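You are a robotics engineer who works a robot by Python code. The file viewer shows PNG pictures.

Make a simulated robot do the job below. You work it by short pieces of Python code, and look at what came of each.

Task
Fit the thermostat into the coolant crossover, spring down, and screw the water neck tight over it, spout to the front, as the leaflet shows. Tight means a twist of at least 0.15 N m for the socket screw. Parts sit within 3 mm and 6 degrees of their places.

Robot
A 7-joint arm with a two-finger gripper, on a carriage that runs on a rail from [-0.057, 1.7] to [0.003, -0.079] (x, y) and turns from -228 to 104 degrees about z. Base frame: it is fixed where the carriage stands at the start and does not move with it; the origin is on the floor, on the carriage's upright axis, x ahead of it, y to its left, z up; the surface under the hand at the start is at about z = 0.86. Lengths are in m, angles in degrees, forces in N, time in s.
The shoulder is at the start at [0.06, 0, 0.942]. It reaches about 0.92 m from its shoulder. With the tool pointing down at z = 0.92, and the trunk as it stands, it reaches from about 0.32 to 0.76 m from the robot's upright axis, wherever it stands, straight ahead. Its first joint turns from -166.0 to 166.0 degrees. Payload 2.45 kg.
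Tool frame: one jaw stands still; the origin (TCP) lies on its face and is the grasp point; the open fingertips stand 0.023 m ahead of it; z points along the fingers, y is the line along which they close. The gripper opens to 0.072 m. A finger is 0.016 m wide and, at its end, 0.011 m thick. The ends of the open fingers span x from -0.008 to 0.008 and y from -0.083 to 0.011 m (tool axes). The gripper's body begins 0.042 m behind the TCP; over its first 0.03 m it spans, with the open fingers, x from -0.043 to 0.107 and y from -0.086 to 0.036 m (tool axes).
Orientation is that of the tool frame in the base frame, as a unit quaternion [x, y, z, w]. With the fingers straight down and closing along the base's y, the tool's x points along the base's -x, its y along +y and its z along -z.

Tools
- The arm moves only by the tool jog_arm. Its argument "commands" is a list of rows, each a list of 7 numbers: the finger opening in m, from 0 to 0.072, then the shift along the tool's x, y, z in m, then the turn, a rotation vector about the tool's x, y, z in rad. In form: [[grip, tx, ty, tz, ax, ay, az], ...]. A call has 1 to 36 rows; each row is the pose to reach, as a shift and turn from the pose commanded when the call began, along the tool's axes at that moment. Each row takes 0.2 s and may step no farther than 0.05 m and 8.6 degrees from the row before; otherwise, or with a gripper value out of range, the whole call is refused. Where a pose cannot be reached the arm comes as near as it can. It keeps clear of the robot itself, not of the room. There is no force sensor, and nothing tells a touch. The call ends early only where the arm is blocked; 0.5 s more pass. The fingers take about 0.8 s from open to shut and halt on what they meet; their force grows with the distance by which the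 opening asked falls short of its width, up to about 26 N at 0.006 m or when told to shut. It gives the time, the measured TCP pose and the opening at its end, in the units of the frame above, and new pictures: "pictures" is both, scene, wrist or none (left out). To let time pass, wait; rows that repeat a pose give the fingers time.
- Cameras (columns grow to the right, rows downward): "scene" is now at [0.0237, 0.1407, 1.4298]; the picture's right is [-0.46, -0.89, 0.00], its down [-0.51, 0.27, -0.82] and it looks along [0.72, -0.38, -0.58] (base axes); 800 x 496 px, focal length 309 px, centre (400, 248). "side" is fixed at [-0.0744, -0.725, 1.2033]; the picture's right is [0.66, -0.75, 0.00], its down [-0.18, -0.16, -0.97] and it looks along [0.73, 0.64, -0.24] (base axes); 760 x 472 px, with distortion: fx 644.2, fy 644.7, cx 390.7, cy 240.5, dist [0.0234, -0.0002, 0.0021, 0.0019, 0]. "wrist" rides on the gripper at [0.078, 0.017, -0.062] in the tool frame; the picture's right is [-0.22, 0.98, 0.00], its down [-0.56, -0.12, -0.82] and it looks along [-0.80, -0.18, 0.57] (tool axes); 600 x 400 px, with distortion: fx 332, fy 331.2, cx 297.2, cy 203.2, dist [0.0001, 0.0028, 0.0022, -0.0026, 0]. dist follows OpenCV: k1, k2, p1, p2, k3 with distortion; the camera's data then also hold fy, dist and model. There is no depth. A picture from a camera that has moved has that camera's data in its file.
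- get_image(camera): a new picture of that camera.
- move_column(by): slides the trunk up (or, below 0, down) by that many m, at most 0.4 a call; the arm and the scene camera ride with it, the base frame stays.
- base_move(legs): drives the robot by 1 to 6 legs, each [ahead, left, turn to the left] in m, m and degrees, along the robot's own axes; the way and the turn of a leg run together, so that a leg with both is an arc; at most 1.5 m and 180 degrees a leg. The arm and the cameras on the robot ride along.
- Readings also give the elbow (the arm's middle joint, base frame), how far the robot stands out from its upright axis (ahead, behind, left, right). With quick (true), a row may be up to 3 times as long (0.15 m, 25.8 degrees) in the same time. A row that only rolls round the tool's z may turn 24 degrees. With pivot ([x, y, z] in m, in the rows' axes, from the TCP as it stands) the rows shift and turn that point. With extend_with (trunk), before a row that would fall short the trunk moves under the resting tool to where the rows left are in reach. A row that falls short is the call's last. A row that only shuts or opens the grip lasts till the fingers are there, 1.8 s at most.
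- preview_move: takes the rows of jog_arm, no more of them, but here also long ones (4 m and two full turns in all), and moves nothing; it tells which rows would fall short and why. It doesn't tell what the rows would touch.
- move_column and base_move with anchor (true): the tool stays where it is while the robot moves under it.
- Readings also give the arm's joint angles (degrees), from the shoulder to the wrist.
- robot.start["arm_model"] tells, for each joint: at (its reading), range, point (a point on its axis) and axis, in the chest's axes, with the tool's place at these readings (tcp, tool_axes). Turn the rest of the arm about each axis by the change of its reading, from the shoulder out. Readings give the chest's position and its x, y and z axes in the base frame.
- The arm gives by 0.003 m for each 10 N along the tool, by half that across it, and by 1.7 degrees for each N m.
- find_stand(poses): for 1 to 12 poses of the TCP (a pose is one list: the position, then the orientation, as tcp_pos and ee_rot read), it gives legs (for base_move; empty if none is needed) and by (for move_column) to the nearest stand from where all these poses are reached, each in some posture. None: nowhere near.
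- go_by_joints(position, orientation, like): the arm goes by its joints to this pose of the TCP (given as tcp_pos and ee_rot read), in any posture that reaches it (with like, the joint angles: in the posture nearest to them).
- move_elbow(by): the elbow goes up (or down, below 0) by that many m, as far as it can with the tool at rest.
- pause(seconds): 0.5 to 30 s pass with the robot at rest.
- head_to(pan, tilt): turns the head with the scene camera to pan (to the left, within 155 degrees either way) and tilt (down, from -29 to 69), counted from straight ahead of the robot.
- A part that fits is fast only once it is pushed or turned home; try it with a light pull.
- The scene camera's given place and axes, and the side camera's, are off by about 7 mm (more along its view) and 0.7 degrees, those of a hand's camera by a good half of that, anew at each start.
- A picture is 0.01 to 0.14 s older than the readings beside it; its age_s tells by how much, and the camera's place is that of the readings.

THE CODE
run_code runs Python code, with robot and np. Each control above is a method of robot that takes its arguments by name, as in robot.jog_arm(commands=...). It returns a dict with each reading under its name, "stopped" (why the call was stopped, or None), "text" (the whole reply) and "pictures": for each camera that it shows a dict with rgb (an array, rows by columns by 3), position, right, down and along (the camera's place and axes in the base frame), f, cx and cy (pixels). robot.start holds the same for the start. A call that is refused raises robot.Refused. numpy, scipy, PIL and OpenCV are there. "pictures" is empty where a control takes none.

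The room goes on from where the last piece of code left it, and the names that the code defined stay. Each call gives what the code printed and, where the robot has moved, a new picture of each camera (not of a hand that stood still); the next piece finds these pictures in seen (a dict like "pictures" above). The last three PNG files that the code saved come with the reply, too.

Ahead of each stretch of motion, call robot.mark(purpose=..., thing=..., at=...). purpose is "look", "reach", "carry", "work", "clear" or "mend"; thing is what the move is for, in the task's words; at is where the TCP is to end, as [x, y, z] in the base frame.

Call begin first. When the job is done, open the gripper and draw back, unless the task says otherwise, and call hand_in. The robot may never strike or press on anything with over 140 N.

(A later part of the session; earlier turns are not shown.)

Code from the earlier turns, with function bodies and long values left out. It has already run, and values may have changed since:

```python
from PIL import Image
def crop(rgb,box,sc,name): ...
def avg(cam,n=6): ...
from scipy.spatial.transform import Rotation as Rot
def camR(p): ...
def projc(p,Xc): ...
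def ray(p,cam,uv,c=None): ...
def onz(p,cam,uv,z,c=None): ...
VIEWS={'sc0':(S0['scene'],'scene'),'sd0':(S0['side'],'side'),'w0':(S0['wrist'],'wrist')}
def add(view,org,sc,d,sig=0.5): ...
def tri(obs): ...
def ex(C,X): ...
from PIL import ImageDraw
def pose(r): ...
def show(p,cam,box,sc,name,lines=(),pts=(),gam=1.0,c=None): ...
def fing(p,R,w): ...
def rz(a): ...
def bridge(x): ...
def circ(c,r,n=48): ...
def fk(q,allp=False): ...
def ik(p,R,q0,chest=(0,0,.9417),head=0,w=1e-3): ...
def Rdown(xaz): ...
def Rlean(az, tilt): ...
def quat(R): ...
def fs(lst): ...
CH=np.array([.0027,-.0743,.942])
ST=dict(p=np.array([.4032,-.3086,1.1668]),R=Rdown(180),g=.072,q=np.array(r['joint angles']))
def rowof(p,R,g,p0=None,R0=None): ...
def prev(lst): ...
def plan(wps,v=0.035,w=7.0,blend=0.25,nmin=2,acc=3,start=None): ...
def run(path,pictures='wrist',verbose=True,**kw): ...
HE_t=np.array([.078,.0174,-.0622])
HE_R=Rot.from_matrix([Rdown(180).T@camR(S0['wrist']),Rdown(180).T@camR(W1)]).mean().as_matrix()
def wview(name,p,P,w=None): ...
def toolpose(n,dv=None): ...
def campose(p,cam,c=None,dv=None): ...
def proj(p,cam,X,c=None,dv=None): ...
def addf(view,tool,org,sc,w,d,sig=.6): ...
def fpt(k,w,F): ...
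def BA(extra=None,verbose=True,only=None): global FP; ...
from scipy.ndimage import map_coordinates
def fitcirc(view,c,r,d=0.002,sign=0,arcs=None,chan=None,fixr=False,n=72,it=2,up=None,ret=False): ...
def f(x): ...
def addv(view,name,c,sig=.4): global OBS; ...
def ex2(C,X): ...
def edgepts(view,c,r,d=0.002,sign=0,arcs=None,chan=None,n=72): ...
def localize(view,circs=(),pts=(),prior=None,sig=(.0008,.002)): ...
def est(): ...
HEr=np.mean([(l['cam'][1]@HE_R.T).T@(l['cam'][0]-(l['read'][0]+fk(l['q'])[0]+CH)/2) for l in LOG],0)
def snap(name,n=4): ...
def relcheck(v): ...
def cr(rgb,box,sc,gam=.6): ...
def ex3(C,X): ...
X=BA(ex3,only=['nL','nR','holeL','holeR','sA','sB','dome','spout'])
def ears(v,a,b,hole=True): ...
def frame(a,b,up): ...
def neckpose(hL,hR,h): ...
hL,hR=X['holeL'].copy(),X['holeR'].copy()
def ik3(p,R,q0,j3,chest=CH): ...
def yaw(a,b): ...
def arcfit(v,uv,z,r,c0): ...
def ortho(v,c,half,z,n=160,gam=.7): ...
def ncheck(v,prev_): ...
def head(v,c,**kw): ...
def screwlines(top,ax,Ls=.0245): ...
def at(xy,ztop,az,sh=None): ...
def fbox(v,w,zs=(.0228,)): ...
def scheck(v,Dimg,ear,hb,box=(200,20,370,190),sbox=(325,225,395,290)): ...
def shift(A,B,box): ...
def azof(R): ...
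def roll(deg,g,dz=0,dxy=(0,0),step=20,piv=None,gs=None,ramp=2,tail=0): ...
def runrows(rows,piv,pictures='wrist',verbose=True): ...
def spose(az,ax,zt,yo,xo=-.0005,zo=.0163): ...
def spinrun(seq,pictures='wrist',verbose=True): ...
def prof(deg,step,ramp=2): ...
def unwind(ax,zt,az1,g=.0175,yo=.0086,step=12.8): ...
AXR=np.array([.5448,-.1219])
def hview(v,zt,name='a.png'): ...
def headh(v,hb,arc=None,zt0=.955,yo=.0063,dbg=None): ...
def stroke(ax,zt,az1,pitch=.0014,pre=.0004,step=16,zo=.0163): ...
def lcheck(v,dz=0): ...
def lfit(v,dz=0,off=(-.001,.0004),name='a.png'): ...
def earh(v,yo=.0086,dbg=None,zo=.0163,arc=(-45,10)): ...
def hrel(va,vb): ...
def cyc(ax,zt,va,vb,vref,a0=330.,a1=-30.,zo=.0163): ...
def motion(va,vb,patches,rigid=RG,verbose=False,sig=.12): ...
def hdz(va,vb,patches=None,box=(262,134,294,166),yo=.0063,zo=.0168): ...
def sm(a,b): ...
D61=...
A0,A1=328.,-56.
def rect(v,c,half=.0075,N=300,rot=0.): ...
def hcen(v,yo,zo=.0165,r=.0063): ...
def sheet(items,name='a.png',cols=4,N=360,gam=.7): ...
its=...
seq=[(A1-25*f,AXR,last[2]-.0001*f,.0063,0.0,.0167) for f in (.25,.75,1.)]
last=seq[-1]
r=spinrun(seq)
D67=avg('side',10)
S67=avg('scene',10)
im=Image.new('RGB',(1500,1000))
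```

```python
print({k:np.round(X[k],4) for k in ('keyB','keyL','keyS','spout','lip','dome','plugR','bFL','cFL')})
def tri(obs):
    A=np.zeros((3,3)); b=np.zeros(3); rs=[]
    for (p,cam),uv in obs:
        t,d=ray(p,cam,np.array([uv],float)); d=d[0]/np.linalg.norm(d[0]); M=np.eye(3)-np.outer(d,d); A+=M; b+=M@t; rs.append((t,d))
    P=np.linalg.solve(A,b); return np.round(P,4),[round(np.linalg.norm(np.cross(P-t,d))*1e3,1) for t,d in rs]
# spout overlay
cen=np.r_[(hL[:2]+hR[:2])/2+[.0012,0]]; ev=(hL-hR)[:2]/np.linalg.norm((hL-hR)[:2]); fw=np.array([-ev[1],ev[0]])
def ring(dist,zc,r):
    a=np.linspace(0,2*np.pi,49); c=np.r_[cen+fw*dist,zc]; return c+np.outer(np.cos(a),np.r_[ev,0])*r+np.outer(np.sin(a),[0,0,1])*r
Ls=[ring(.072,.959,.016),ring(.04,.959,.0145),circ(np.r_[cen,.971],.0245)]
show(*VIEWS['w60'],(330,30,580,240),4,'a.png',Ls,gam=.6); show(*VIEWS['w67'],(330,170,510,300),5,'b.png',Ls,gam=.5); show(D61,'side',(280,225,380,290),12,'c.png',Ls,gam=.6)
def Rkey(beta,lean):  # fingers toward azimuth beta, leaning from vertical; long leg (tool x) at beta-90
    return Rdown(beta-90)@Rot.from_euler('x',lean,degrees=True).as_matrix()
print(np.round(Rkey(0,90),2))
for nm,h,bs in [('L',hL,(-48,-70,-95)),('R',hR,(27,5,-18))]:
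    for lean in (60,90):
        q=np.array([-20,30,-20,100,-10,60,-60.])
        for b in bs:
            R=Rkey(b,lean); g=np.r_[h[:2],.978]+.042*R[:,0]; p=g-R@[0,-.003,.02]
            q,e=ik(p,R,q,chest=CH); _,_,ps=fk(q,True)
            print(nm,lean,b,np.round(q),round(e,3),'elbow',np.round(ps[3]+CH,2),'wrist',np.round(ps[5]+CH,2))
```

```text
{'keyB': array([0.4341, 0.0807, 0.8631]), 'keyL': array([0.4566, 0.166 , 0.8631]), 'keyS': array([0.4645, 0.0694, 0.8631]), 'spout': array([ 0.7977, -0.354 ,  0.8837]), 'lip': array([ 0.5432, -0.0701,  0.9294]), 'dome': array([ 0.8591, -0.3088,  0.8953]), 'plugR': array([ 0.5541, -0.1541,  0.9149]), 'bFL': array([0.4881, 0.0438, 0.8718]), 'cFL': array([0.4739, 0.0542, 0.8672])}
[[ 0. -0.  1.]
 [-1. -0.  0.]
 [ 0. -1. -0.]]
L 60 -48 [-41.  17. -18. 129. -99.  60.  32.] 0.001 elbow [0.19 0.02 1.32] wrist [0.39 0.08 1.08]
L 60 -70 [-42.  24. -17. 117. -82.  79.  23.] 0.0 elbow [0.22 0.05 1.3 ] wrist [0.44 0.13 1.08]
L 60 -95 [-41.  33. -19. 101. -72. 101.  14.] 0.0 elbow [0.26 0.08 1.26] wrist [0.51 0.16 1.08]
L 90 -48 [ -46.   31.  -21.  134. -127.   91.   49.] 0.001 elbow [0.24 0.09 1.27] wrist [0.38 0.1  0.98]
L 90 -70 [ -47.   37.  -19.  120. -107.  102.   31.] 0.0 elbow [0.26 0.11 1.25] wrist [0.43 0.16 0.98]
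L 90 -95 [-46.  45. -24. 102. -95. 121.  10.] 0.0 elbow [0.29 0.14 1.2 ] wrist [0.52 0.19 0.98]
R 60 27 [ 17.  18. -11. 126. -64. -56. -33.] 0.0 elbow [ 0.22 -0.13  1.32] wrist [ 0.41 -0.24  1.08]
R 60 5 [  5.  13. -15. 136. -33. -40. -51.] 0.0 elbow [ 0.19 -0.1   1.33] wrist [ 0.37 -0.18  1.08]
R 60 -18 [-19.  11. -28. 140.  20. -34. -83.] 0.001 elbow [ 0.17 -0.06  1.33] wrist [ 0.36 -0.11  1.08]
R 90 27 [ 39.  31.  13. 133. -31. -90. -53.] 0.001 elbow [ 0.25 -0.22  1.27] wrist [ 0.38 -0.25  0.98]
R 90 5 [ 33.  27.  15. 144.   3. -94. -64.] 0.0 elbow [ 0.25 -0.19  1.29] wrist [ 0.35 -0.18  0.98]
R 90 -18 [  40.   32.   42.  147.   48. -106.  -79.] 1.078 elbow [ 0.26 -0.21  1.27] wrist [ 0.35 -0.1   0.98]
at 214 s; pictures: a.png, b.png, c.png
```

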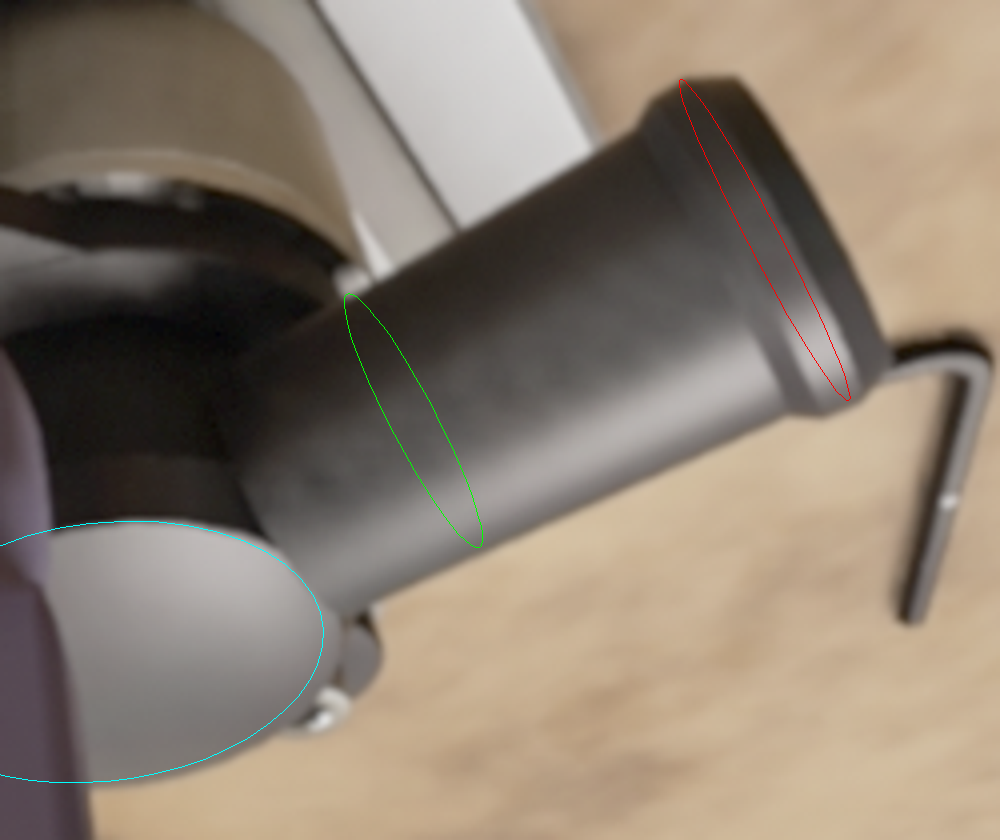

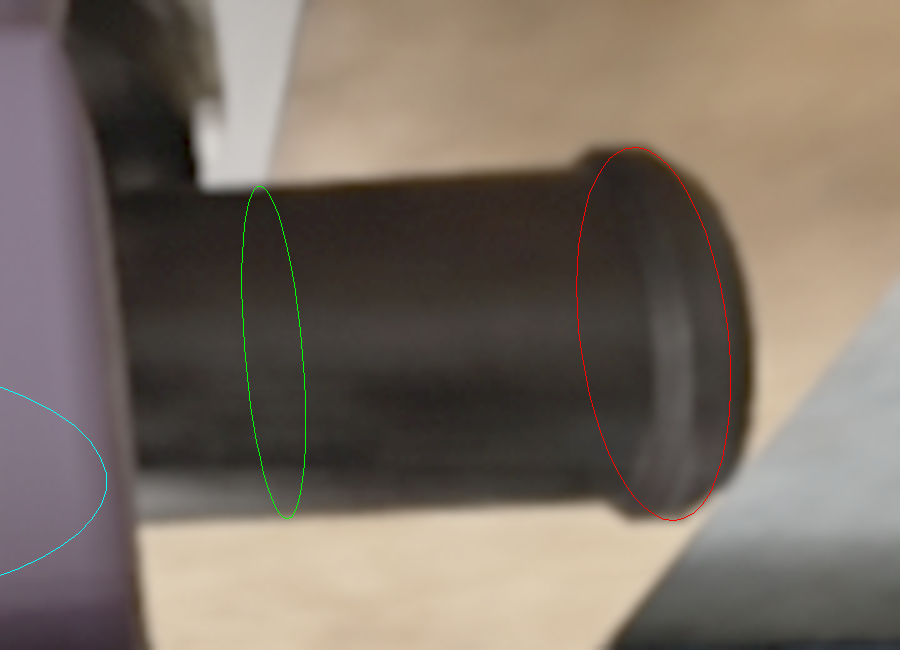

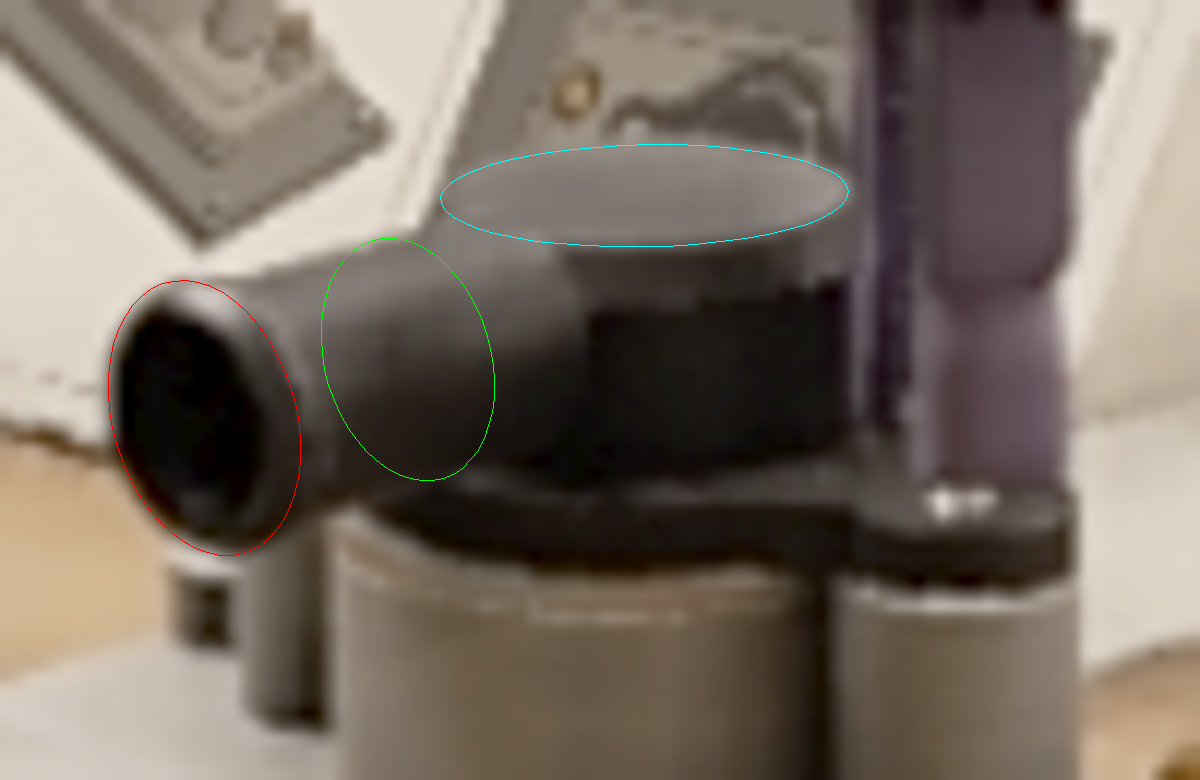

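```python
uk=X['keyL']-X['keyB']; uk[2]=0; uk/=np.linalg.norm(uk); azk=np.degrees(np.arctan2(uk[1],uk[0]))+1.5
G0=X['keyB']+.044*uk
Rk=Rdown(azk)
pk=np.r_[G0[:2],.860+.023+.028]-Rk@[0,-.008,0]
p0=ST['p'].copy()
pA,RA=spose(-81.,AXR,.9511,.0086,zo=.0167)
pB,RB=spose(-62.,AXR,.9511+.042,.0086,zo=.0167)
pC=np.array([.485,.0,1.022]); RC=Rdown(10)
pD=pk+[0,-.008,.05]; RD=Rdown(azk-10)
path=[(p0,ST['R'],.0175),(pA,RA,.0175)]+plan([(pB,RB,.0175,.012),(pC,RC,.017),(pD,RD,.016),(pk,Rk,.016,.016)],v=.03,w=7.5,blend=.3,start=(pA,RA,.0175))
print(len(path),azk,pk)
for p,R,g in path[::2]: print(np.round(p,3),round(azof(R)))
```

```text
28 76.70244366800819 [0.4531 0.1214 0.911 ]
[ 0.539 -0.123  0.968] -81
[ 0.536 -0.124  0.972] -79
[ 0.537 -0.125  0.991] -70
[ 0.534 -0.118  1.008] -58
[ 0.524 -0.094  1.013] -44
[ 0.513 -0.068  1.015] -29
[ 0.502 -0.042  1.018] -14
[ 0.492 -0.016  1.02 ] 1
[0.482 0.012 1.015] 16
[0.473 0.042 1.   ] 31
[0.465 0.071 0.984] 46
[0.457 0.1   0.967] 60
[0.453 0.116 0.942] 70
[0.453 0.121 0.916] 76
at 214 s; pictures: none, as the robot has not moved
```

```python
robot.mark(purpose='reach',thing='hex key',at=[float(v) for v in pk-[0,0,.028]])
r=run(path); ST['az']=azk
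snap('w68',8); D68=avg('side',6); S68=avg('scene',6)
Image.fromarray(VIEWS['w68'][0]['rgb']).resize((1200,800),Image.BICUBIC).save('b.png')
cr(VIEWS['w68'][0]['rgb'],(200,0,360,170),6,gam=.6).save('a.png')
```

```text
t 220.0 rows 28 cmd [0.4531 0.1214 0.911 ] err mm [ 0.2 -2.6  0.3] deg [ 0.07 -0.09 -0.1 ] w 0.0161 q [-73.4  38.4 -66.3 115.2  25.5  65.6  70.3]
   cam err mm [-0.6 -2.6  1.3] deg [ 0.09 -0.11 -0.03]
w68 est dev [ 0.4 -2.3  0.4] [ 0.06 -0.08 -0.06]
at 220 s; pictures: scene, wrist, side, b.png, a.png
```

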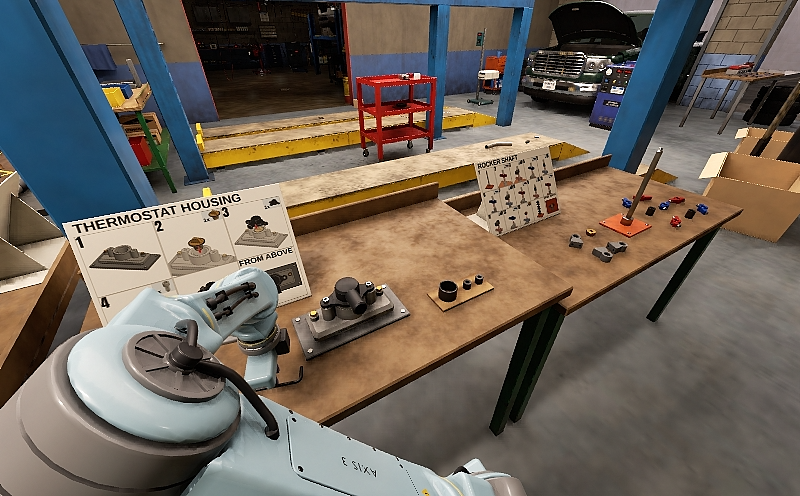

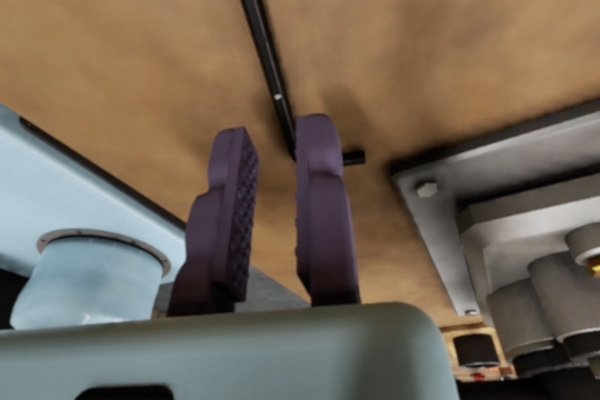

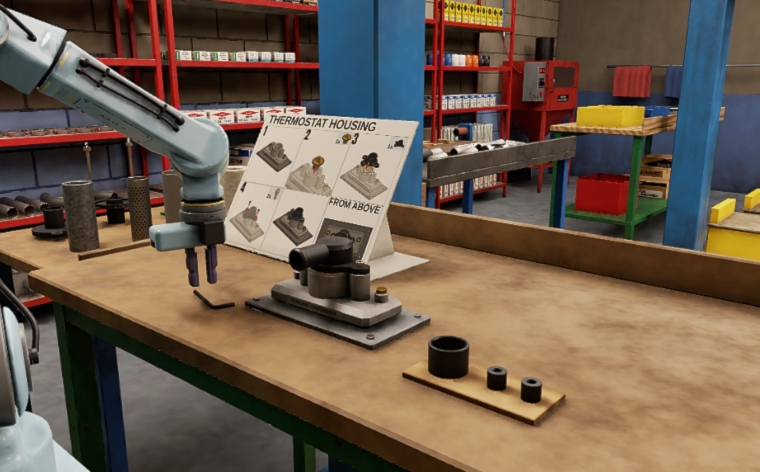

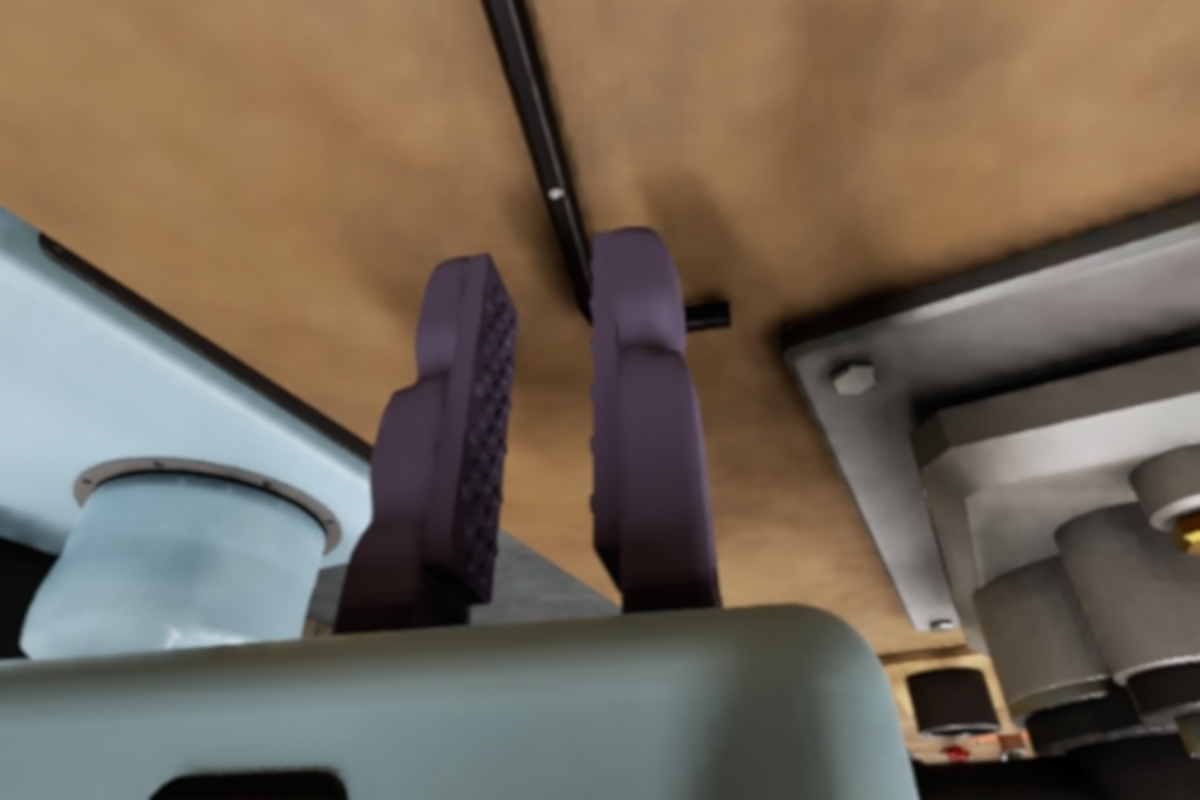

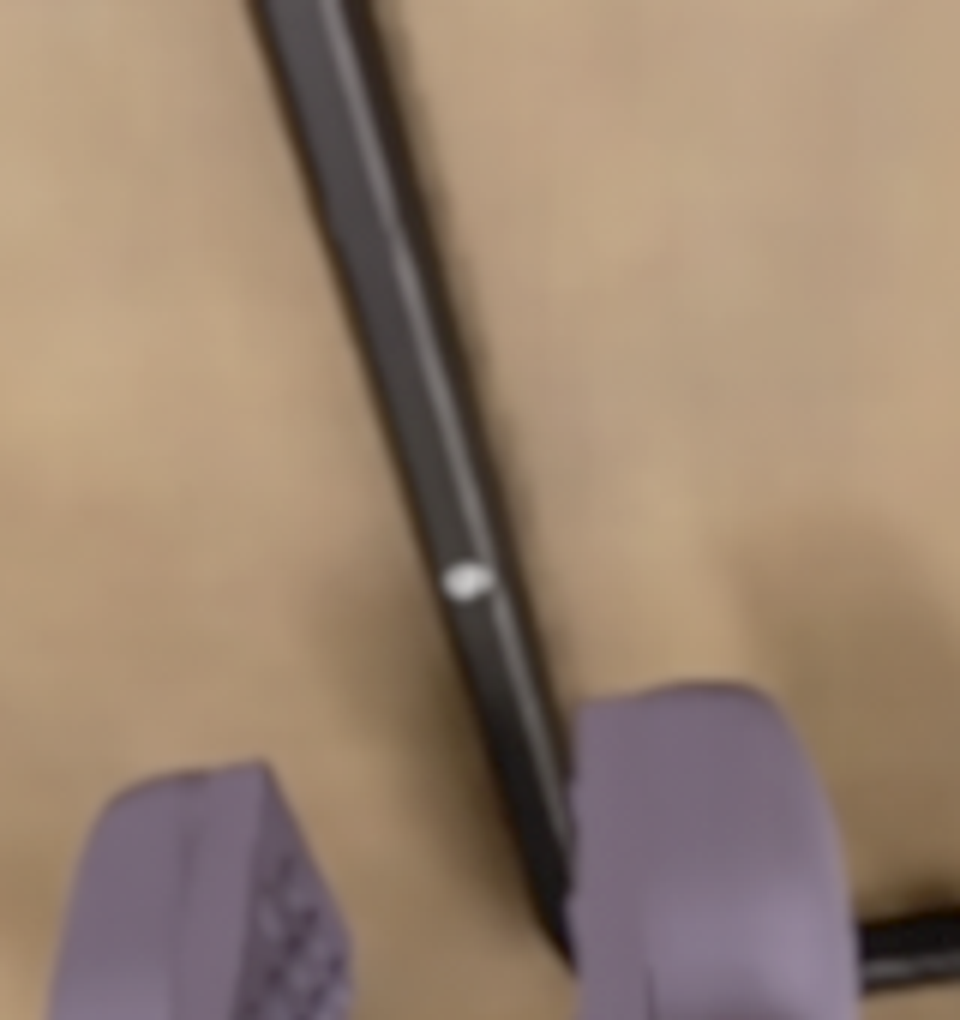

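```python
def keylines(O,u,s,Lu=.088,Ls=.032,rb=.009,af=.006):
    n=np.cross(u,s); rc=af/np.sqrt(3); L=[]
    th=np.linspace(0,np.pi/2,10); cb=O+rb*u+rb*s
    cl=[(O+Lu*u,-s)]+[(cb+rb*(-s*np.cos(t)-u*np.sin(t)),-s*np.cos(t)-u*np.sin(t)) for t in th]+[(O+Ls*s,-u)]
    for k in range(6):
        a=np.radians(60*k); L.append(np.array([c+rc*(np.cos(a)*o+np.sin(a)*n) for c,o in cl]))
    E0=np.array([l[0] for l in L]+[L[0][0]]); E1=np.array([l[-1] for l in L]+[L[0][-1]])
    return L+[E0,E1]
dot,e=tri([(VIEWS['w68'],(200+468/6,580/6)),(VIEWS['w60'],(530+298/8,100+442/8))]); print('mark',dot,e)
print(tri([(VIEWS['w68'],(200+468/6,580/6)),((D67,'side'),(185+(815-600)/12,280+222/12))]))
p,cam=VIEWS['w68']
zc=.8632
# silhouette edges of the long leg
g=p['rgb'].astype(float).mean(2)
Lp=[];Rp=[]
for y in range(3,118,4):
    xc=251.5+(y)*(278-251.5)/96.5
    xs=np.linspace(xc-16,xc+16,129); v=map_coordinates(g,[np.full(129,y),xs-.5],order=1); dv=np.gradient(v)
    Lp.append((xs[np.argmin(dv[:64])],y+.5)); Rp.append((xs[64+np.argmax(dv[64:])],y+.5))
Lw=onz(p,cam,np.array(Lp),zc); Rw=onz(p,cam,np.array(Rp),zc)
for W in (Lw,Rw):
    c=np.polyfit(W[:,1]-.12,W[:,0],1); print('x at y=.12',c[1],'az',np.degrees(np.arctan2(1,c[0])))
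print('mark on .8662',onz(p,cam,np.array([[200+468/6,580/6]]),zc+.003))
cr(p['rgb'],(330,135,385,180),20,gam=.5).save('a.png')
```

```text
mark [0.4445 0.1213 0.8656] [np.float64(0.7), np.float64(0.7)]
(array([0.4442, 0.1212, 0.8648]), [np.float64(0.8), np.float64(0.8)])
x at y=.12 0.4417727824968919 az 75.6572012303404
x at y=.12 0.44643253227917346 az 74.11898638207202
mark on .8662 [0.4454 0.1217 0.8662]
at 220 s; pictures: a.png
```

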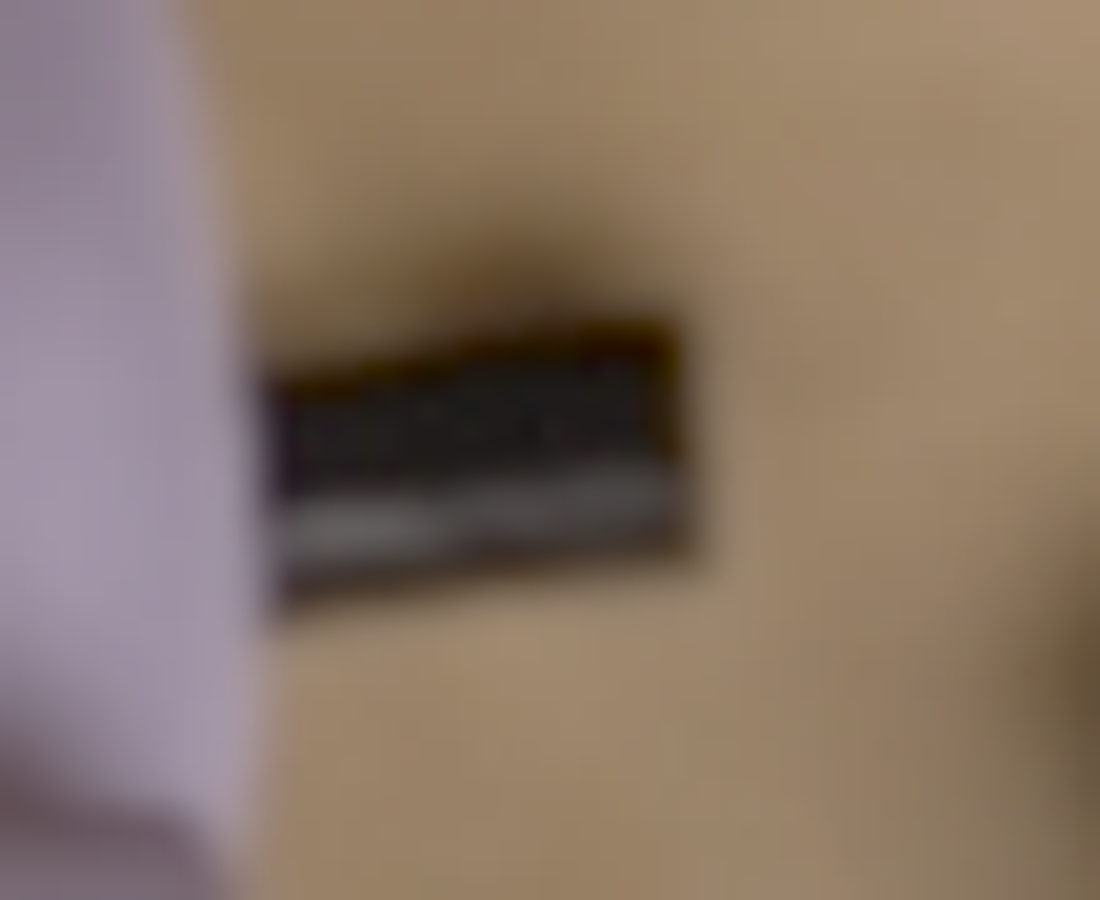

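```python
azk=75.6; uk=np.array([np.cos(np.radians(azk)),np.sin(np.radians(azk)),0]); sk=np.array([uk[1],-uk[0],0])
Mk=np.array([.4454,.1217,zc])
T=onz(p,cam,np.array([[364.5,157.]]),zc); print('tip',T,'Ls',(T-Mk)@sk,'mark from axis',(Mk-T)@uk)
Ok=Mk+uk*((T-Mk)@uk); LSK=(T-Mk)@sk
print('Lu',(X['keyL']-Ok)@uk, Ok)
KL=keylines(Ok,uk,sk,.0905,LSK)
show(p,cam,(230,0,380,175),6,'a.png',KL,gam=.6)
show(*VIEWS['w60'],(530,100,600,200),9,'b.png',KL,gam=.6)
show(D68,'side',(175,235,245,316),12,'c.png',KL+fbox('w68',.0161),gam=.6)
```

```text
tip [0.4647 0.0713 0.8632] Ls 0.031270226457789756 mark from axis 0.04403344792346961
Lu 0.0897300807261105 [0.4344 0.079  0.8632]
at 220 s; pictures: a.png, b.png, c.png
```

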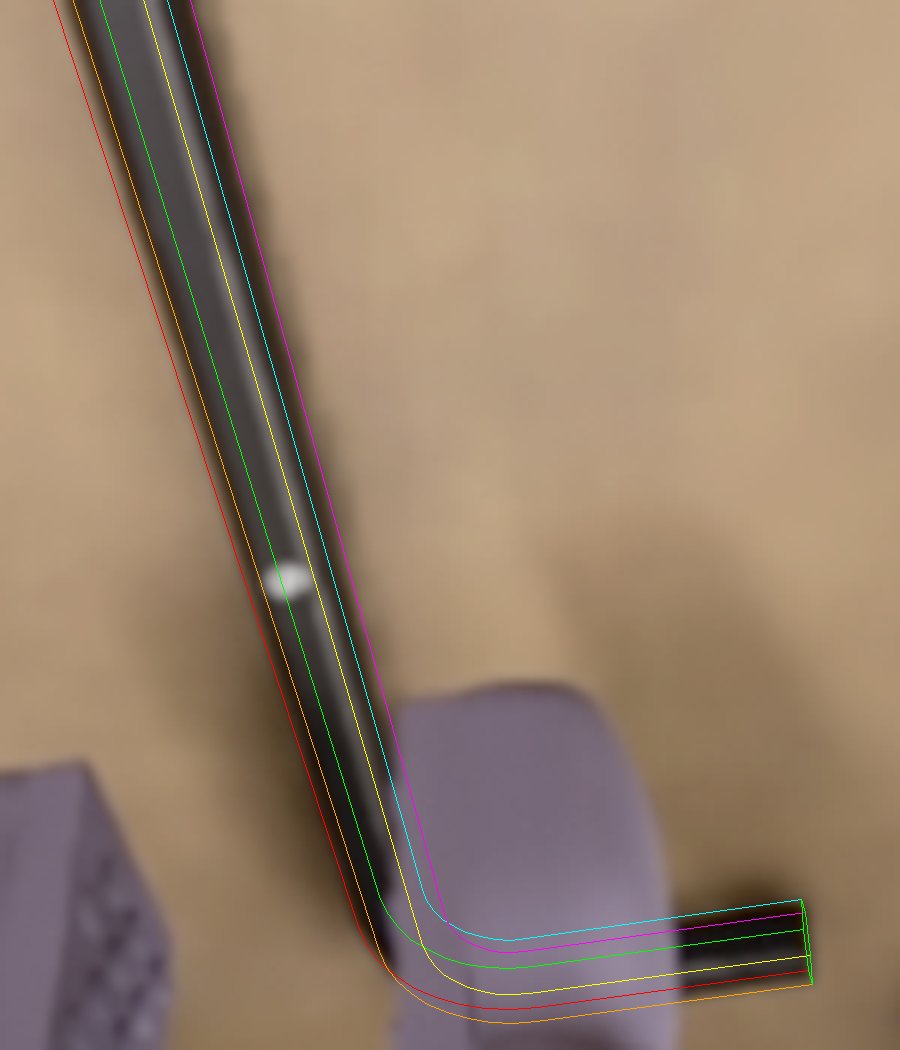

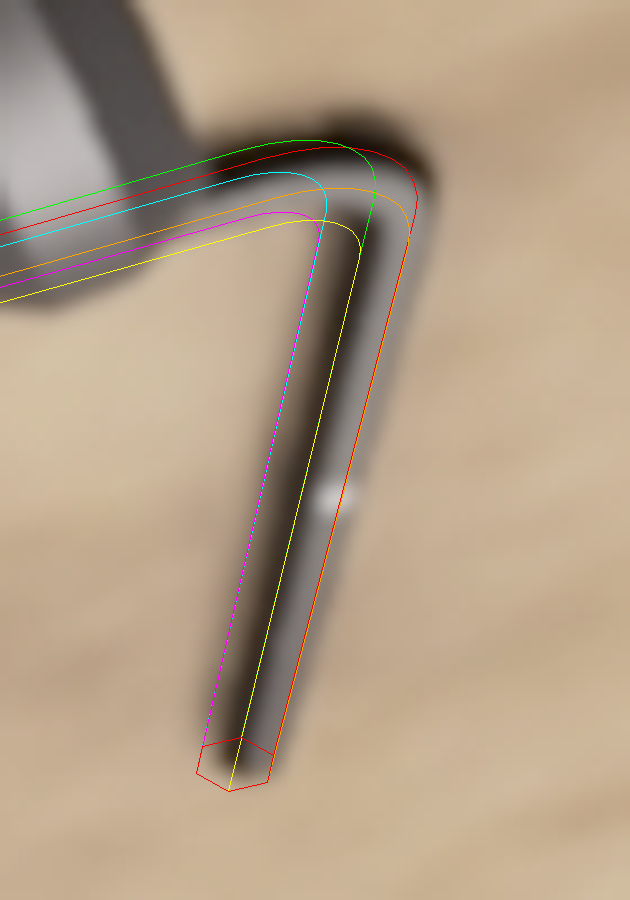

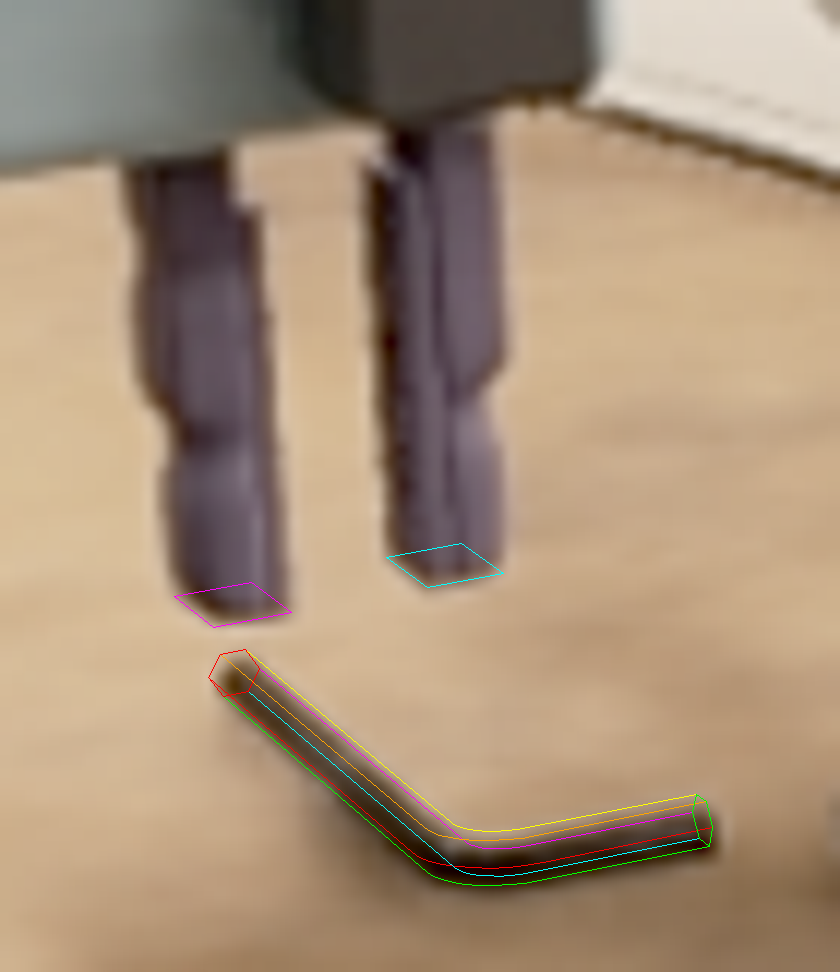

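```python
Rx=lambda d: Rot.from_euler('x',d,degrees=True).as_matrix()
Rg=Rdown(azk)@Rx(-4)
e=est()
Gk=Ok+.041*uk
tipw=np.r_[(Gk+.0053*sk)[:2],.8594]-[.0002,-.0015,0]
pg=tipw-Rg@[0,0,.023]
print(pg,ST['p'])
robot.mark(purpose='reach',thing='hex key',at=[float(v) for v in pg])
mid=pg+[0,0,.012]
r=run(plan([(mid,Rg,.013,.009),(pg,Rg,.013,.005)],v=.009,w=4,blend=.2,acc=2))
snap('w69',8); D69=avg('side',8)
p,cam=VIEWS['w69']
show(p,cam,(220,20,400,200),6,'a.png',KL,gam=.6)
show(D69,'side',(175,255,245,316),14,'c.png',fbox('w69',.013),gam=.6)
print(shift(D68['rgb'],D69['rgb'],(148,220,226,250)) if False else '')
```

```text
[0.448  0.1193 0.8823] [0.4531 0.1214 0.911 ]
t 221.4 rows 6 cmd [0.448  0.1193 0.8823] err mm [-0.3 -1.   2.5] deg [0.34 0.03 0.1 ] w 0.013 q [-74.8  40.2 -65.7 119.5  33.3  56.8  70.3]
   cam err mm [-0.9 -1.8  2.8] deg [ 0.28 -0.02 -0.03]
w69 est dev [ 0.3 -0.9  2.3] [ 0.28 -0.01  0.08]
at 221 s; pictures: scene, wrist, side, a.png, c.png
```

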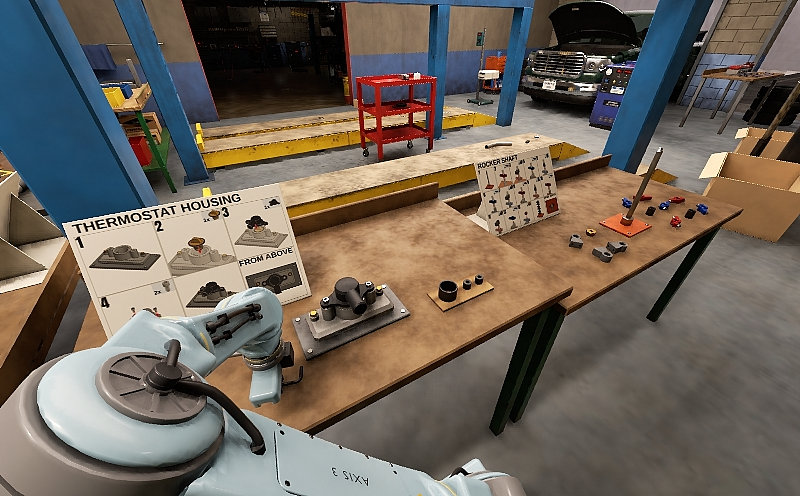

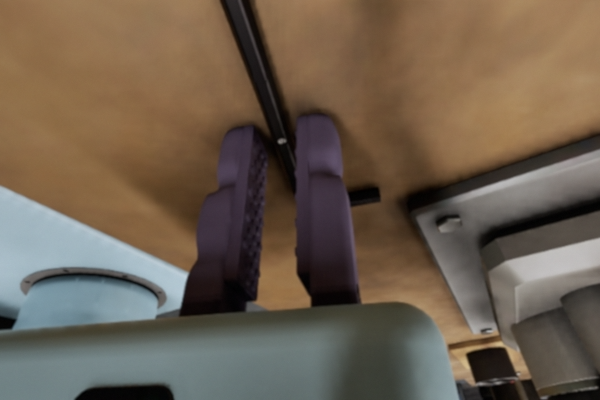

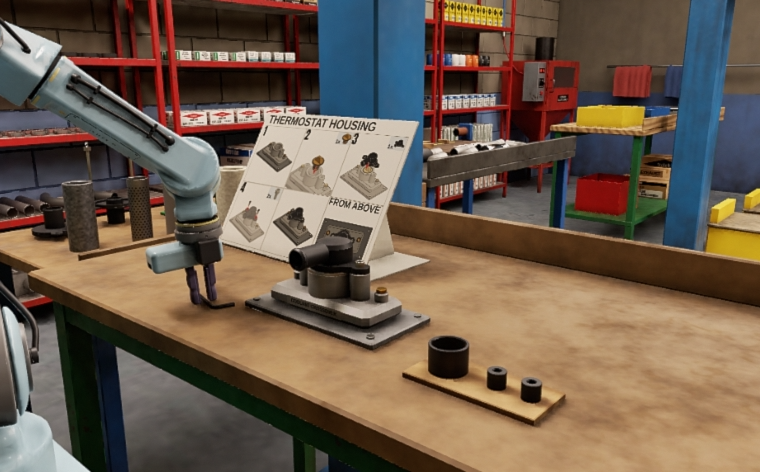

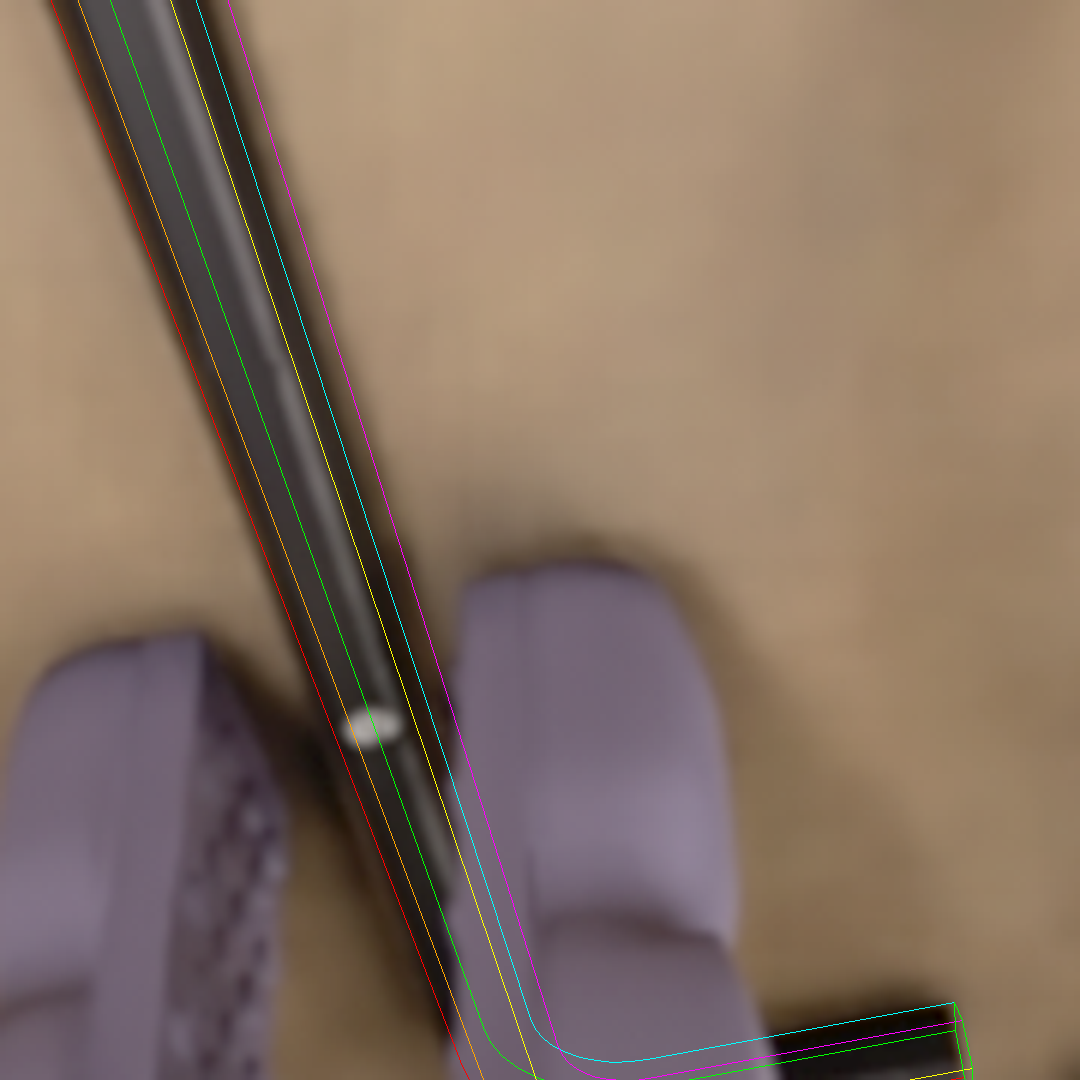

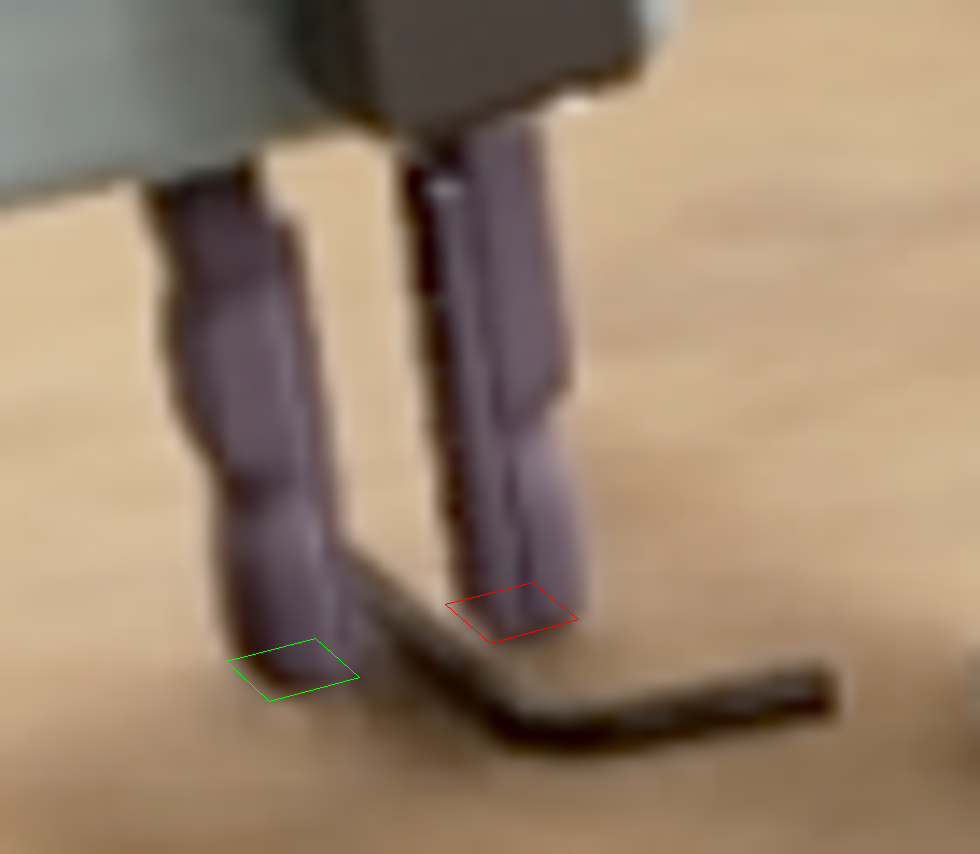

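```python
tp,tR=toolpose('w69'); print('key axis in tool',np.round(tR.T@(Gk-tp)*1e3,1))
Rg=Rdown(azk)@Rx(-2)
tipw2=tipw-.0015*sk; tipw2[2]=.8597
pg=tipw2-Rg@[0,0,.023]
robot.mark(purpose='reach',thing='hex key',at=[float(v) for v in pg])
r=run([(pg,Rg,.009),(pg,Rg,0.0),(pg,Rg,0.0)])
snap('w70',6)
show(*VIEWS['w70'],(220,20,400,220),6,'a.png',KL,gam=.6)
```

```text
key axis in tool [-0.7 -5.1 21.2]
t 222.3 rows 3 cmd [0.4473 0.1195 0.8827] err mm [ 1.4 -2.4  0.9] deg [ 0.1   0.03 -0.14] w 0.0071 q [-73.5  40.2 -64.9 118.8  31.9  59.2  69.9]
   cam err mm [-0.2 -2.   1.4] deg [ 0.22 -0.03  0.03]
w70 est dev [ 1.1 -1.9  1. ] [ 0.16  0.01 -0.05]
at 222 s; pictures: scene, wrist, side, a.png
```

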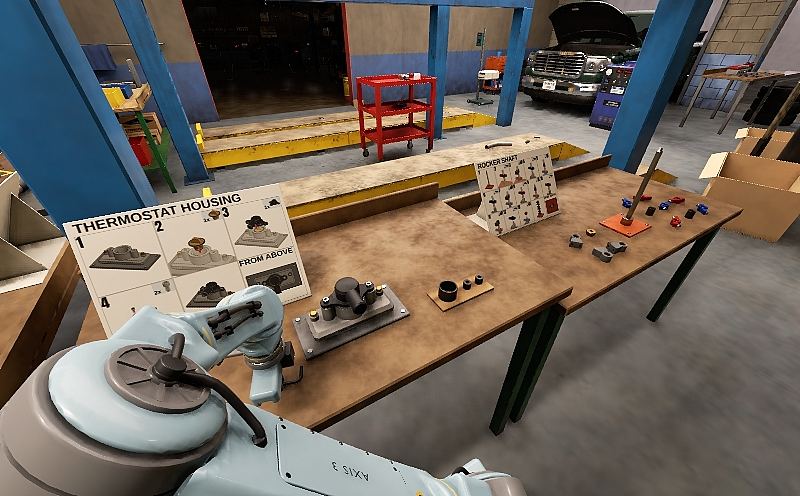

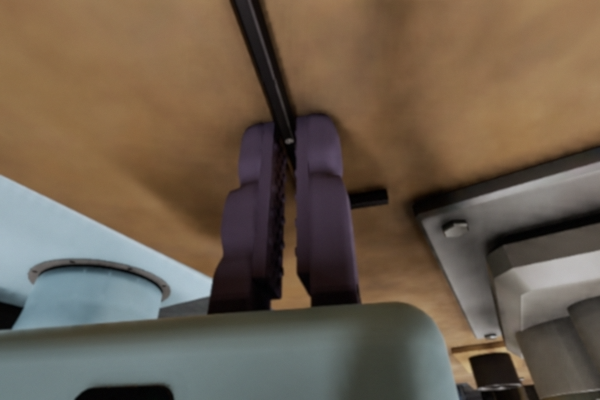

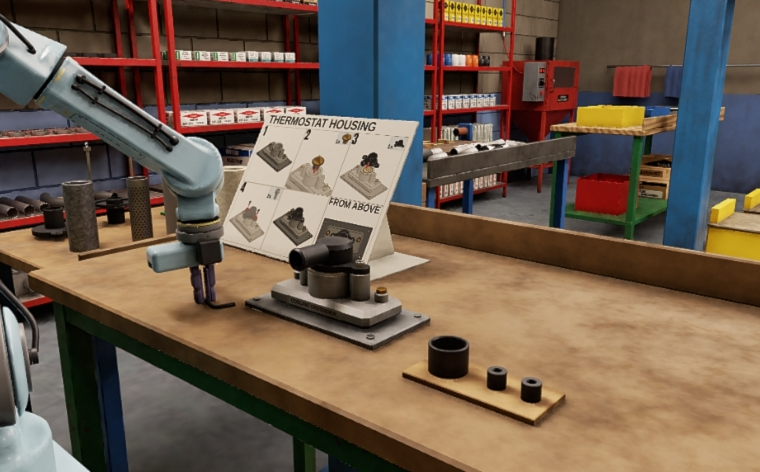

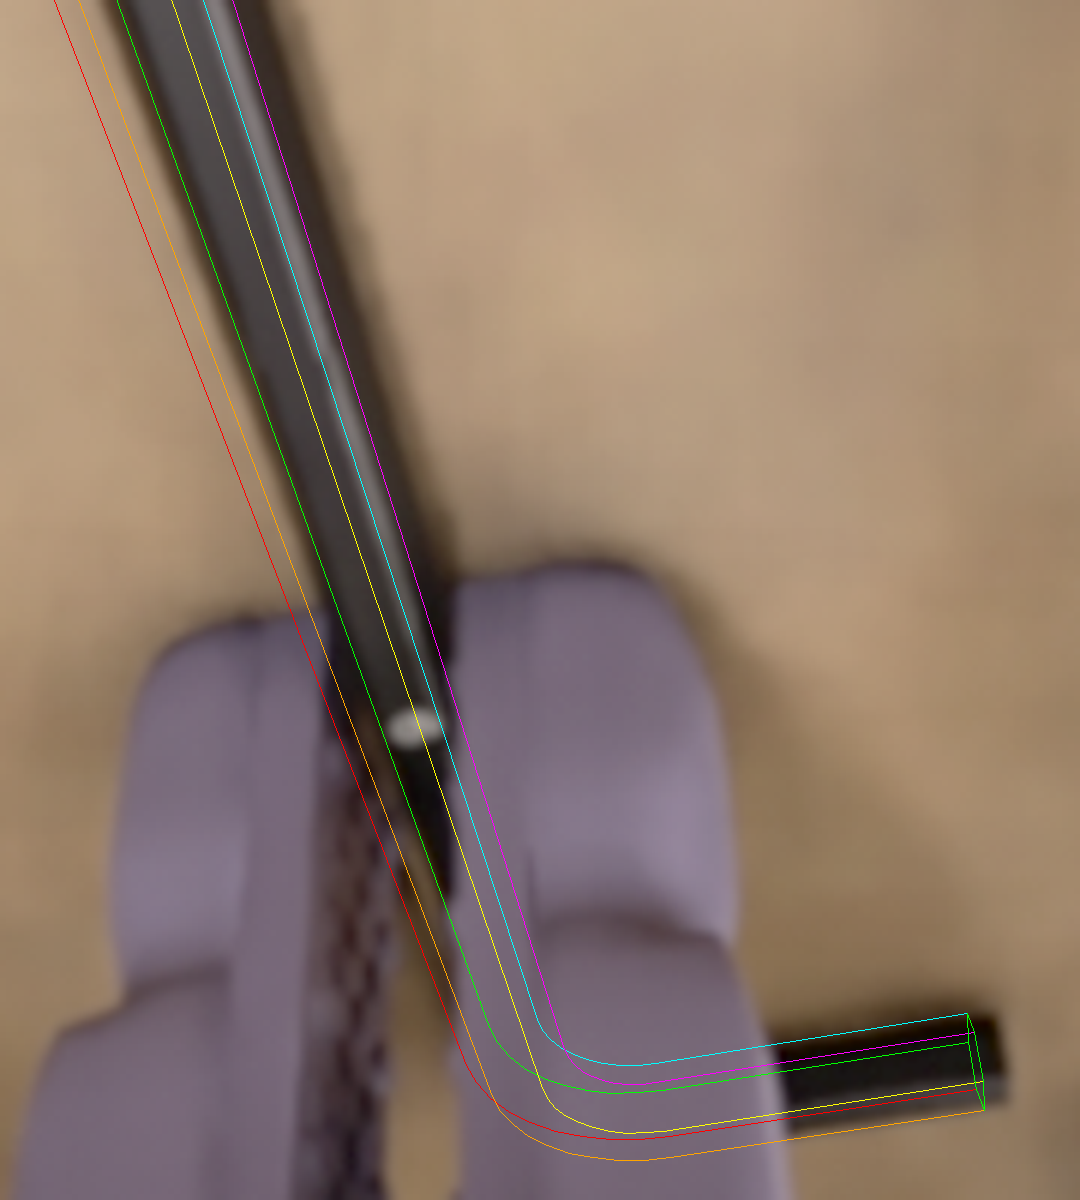

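```python
p1=pg+[0,0,.03]
robot.mark(purpose='carry',thing='hex key',at=[float(v) for v in p1])
r=run(plan([(p1,Rg,0.0)],v=.008,acc=3))
snap('w71',8); D71=avg('side',6)
im=Image.new('RGB',(1600,1000)); im.paste(cr(VIEWS['w70'][0]['rgb'],(230,20,390,220),5,gam=.6),(0,0)); im.paste(cr(VIEWS['w71'][0]['rgb'],(230,20,390,220),5,gam=.6),(800,0)); im.save('a.png')
cr(D71['rgb'],(175,245,245,316),12,gam=.6).save('c.png')
```

```text
t 223.8 rows 6 cmd [0.4473 0.1195 0.9127] err mm [ 0.4 -1.4  0.3] deg [ 0.1   0.03 -0.14] w 0.0071 q [-75.6  37.7 -67.8 117.   26.6  62.8  72.1]
   cam err mm [-1.1 -0.1  1. ] deg [0.23 0.07 0.08]
w71 est dev [ 0.4 -0.8  0.4] [ 0.17  0.03 -0.02]
at 224 s; pictures: scene, wrist, side, a.png, c.png
```

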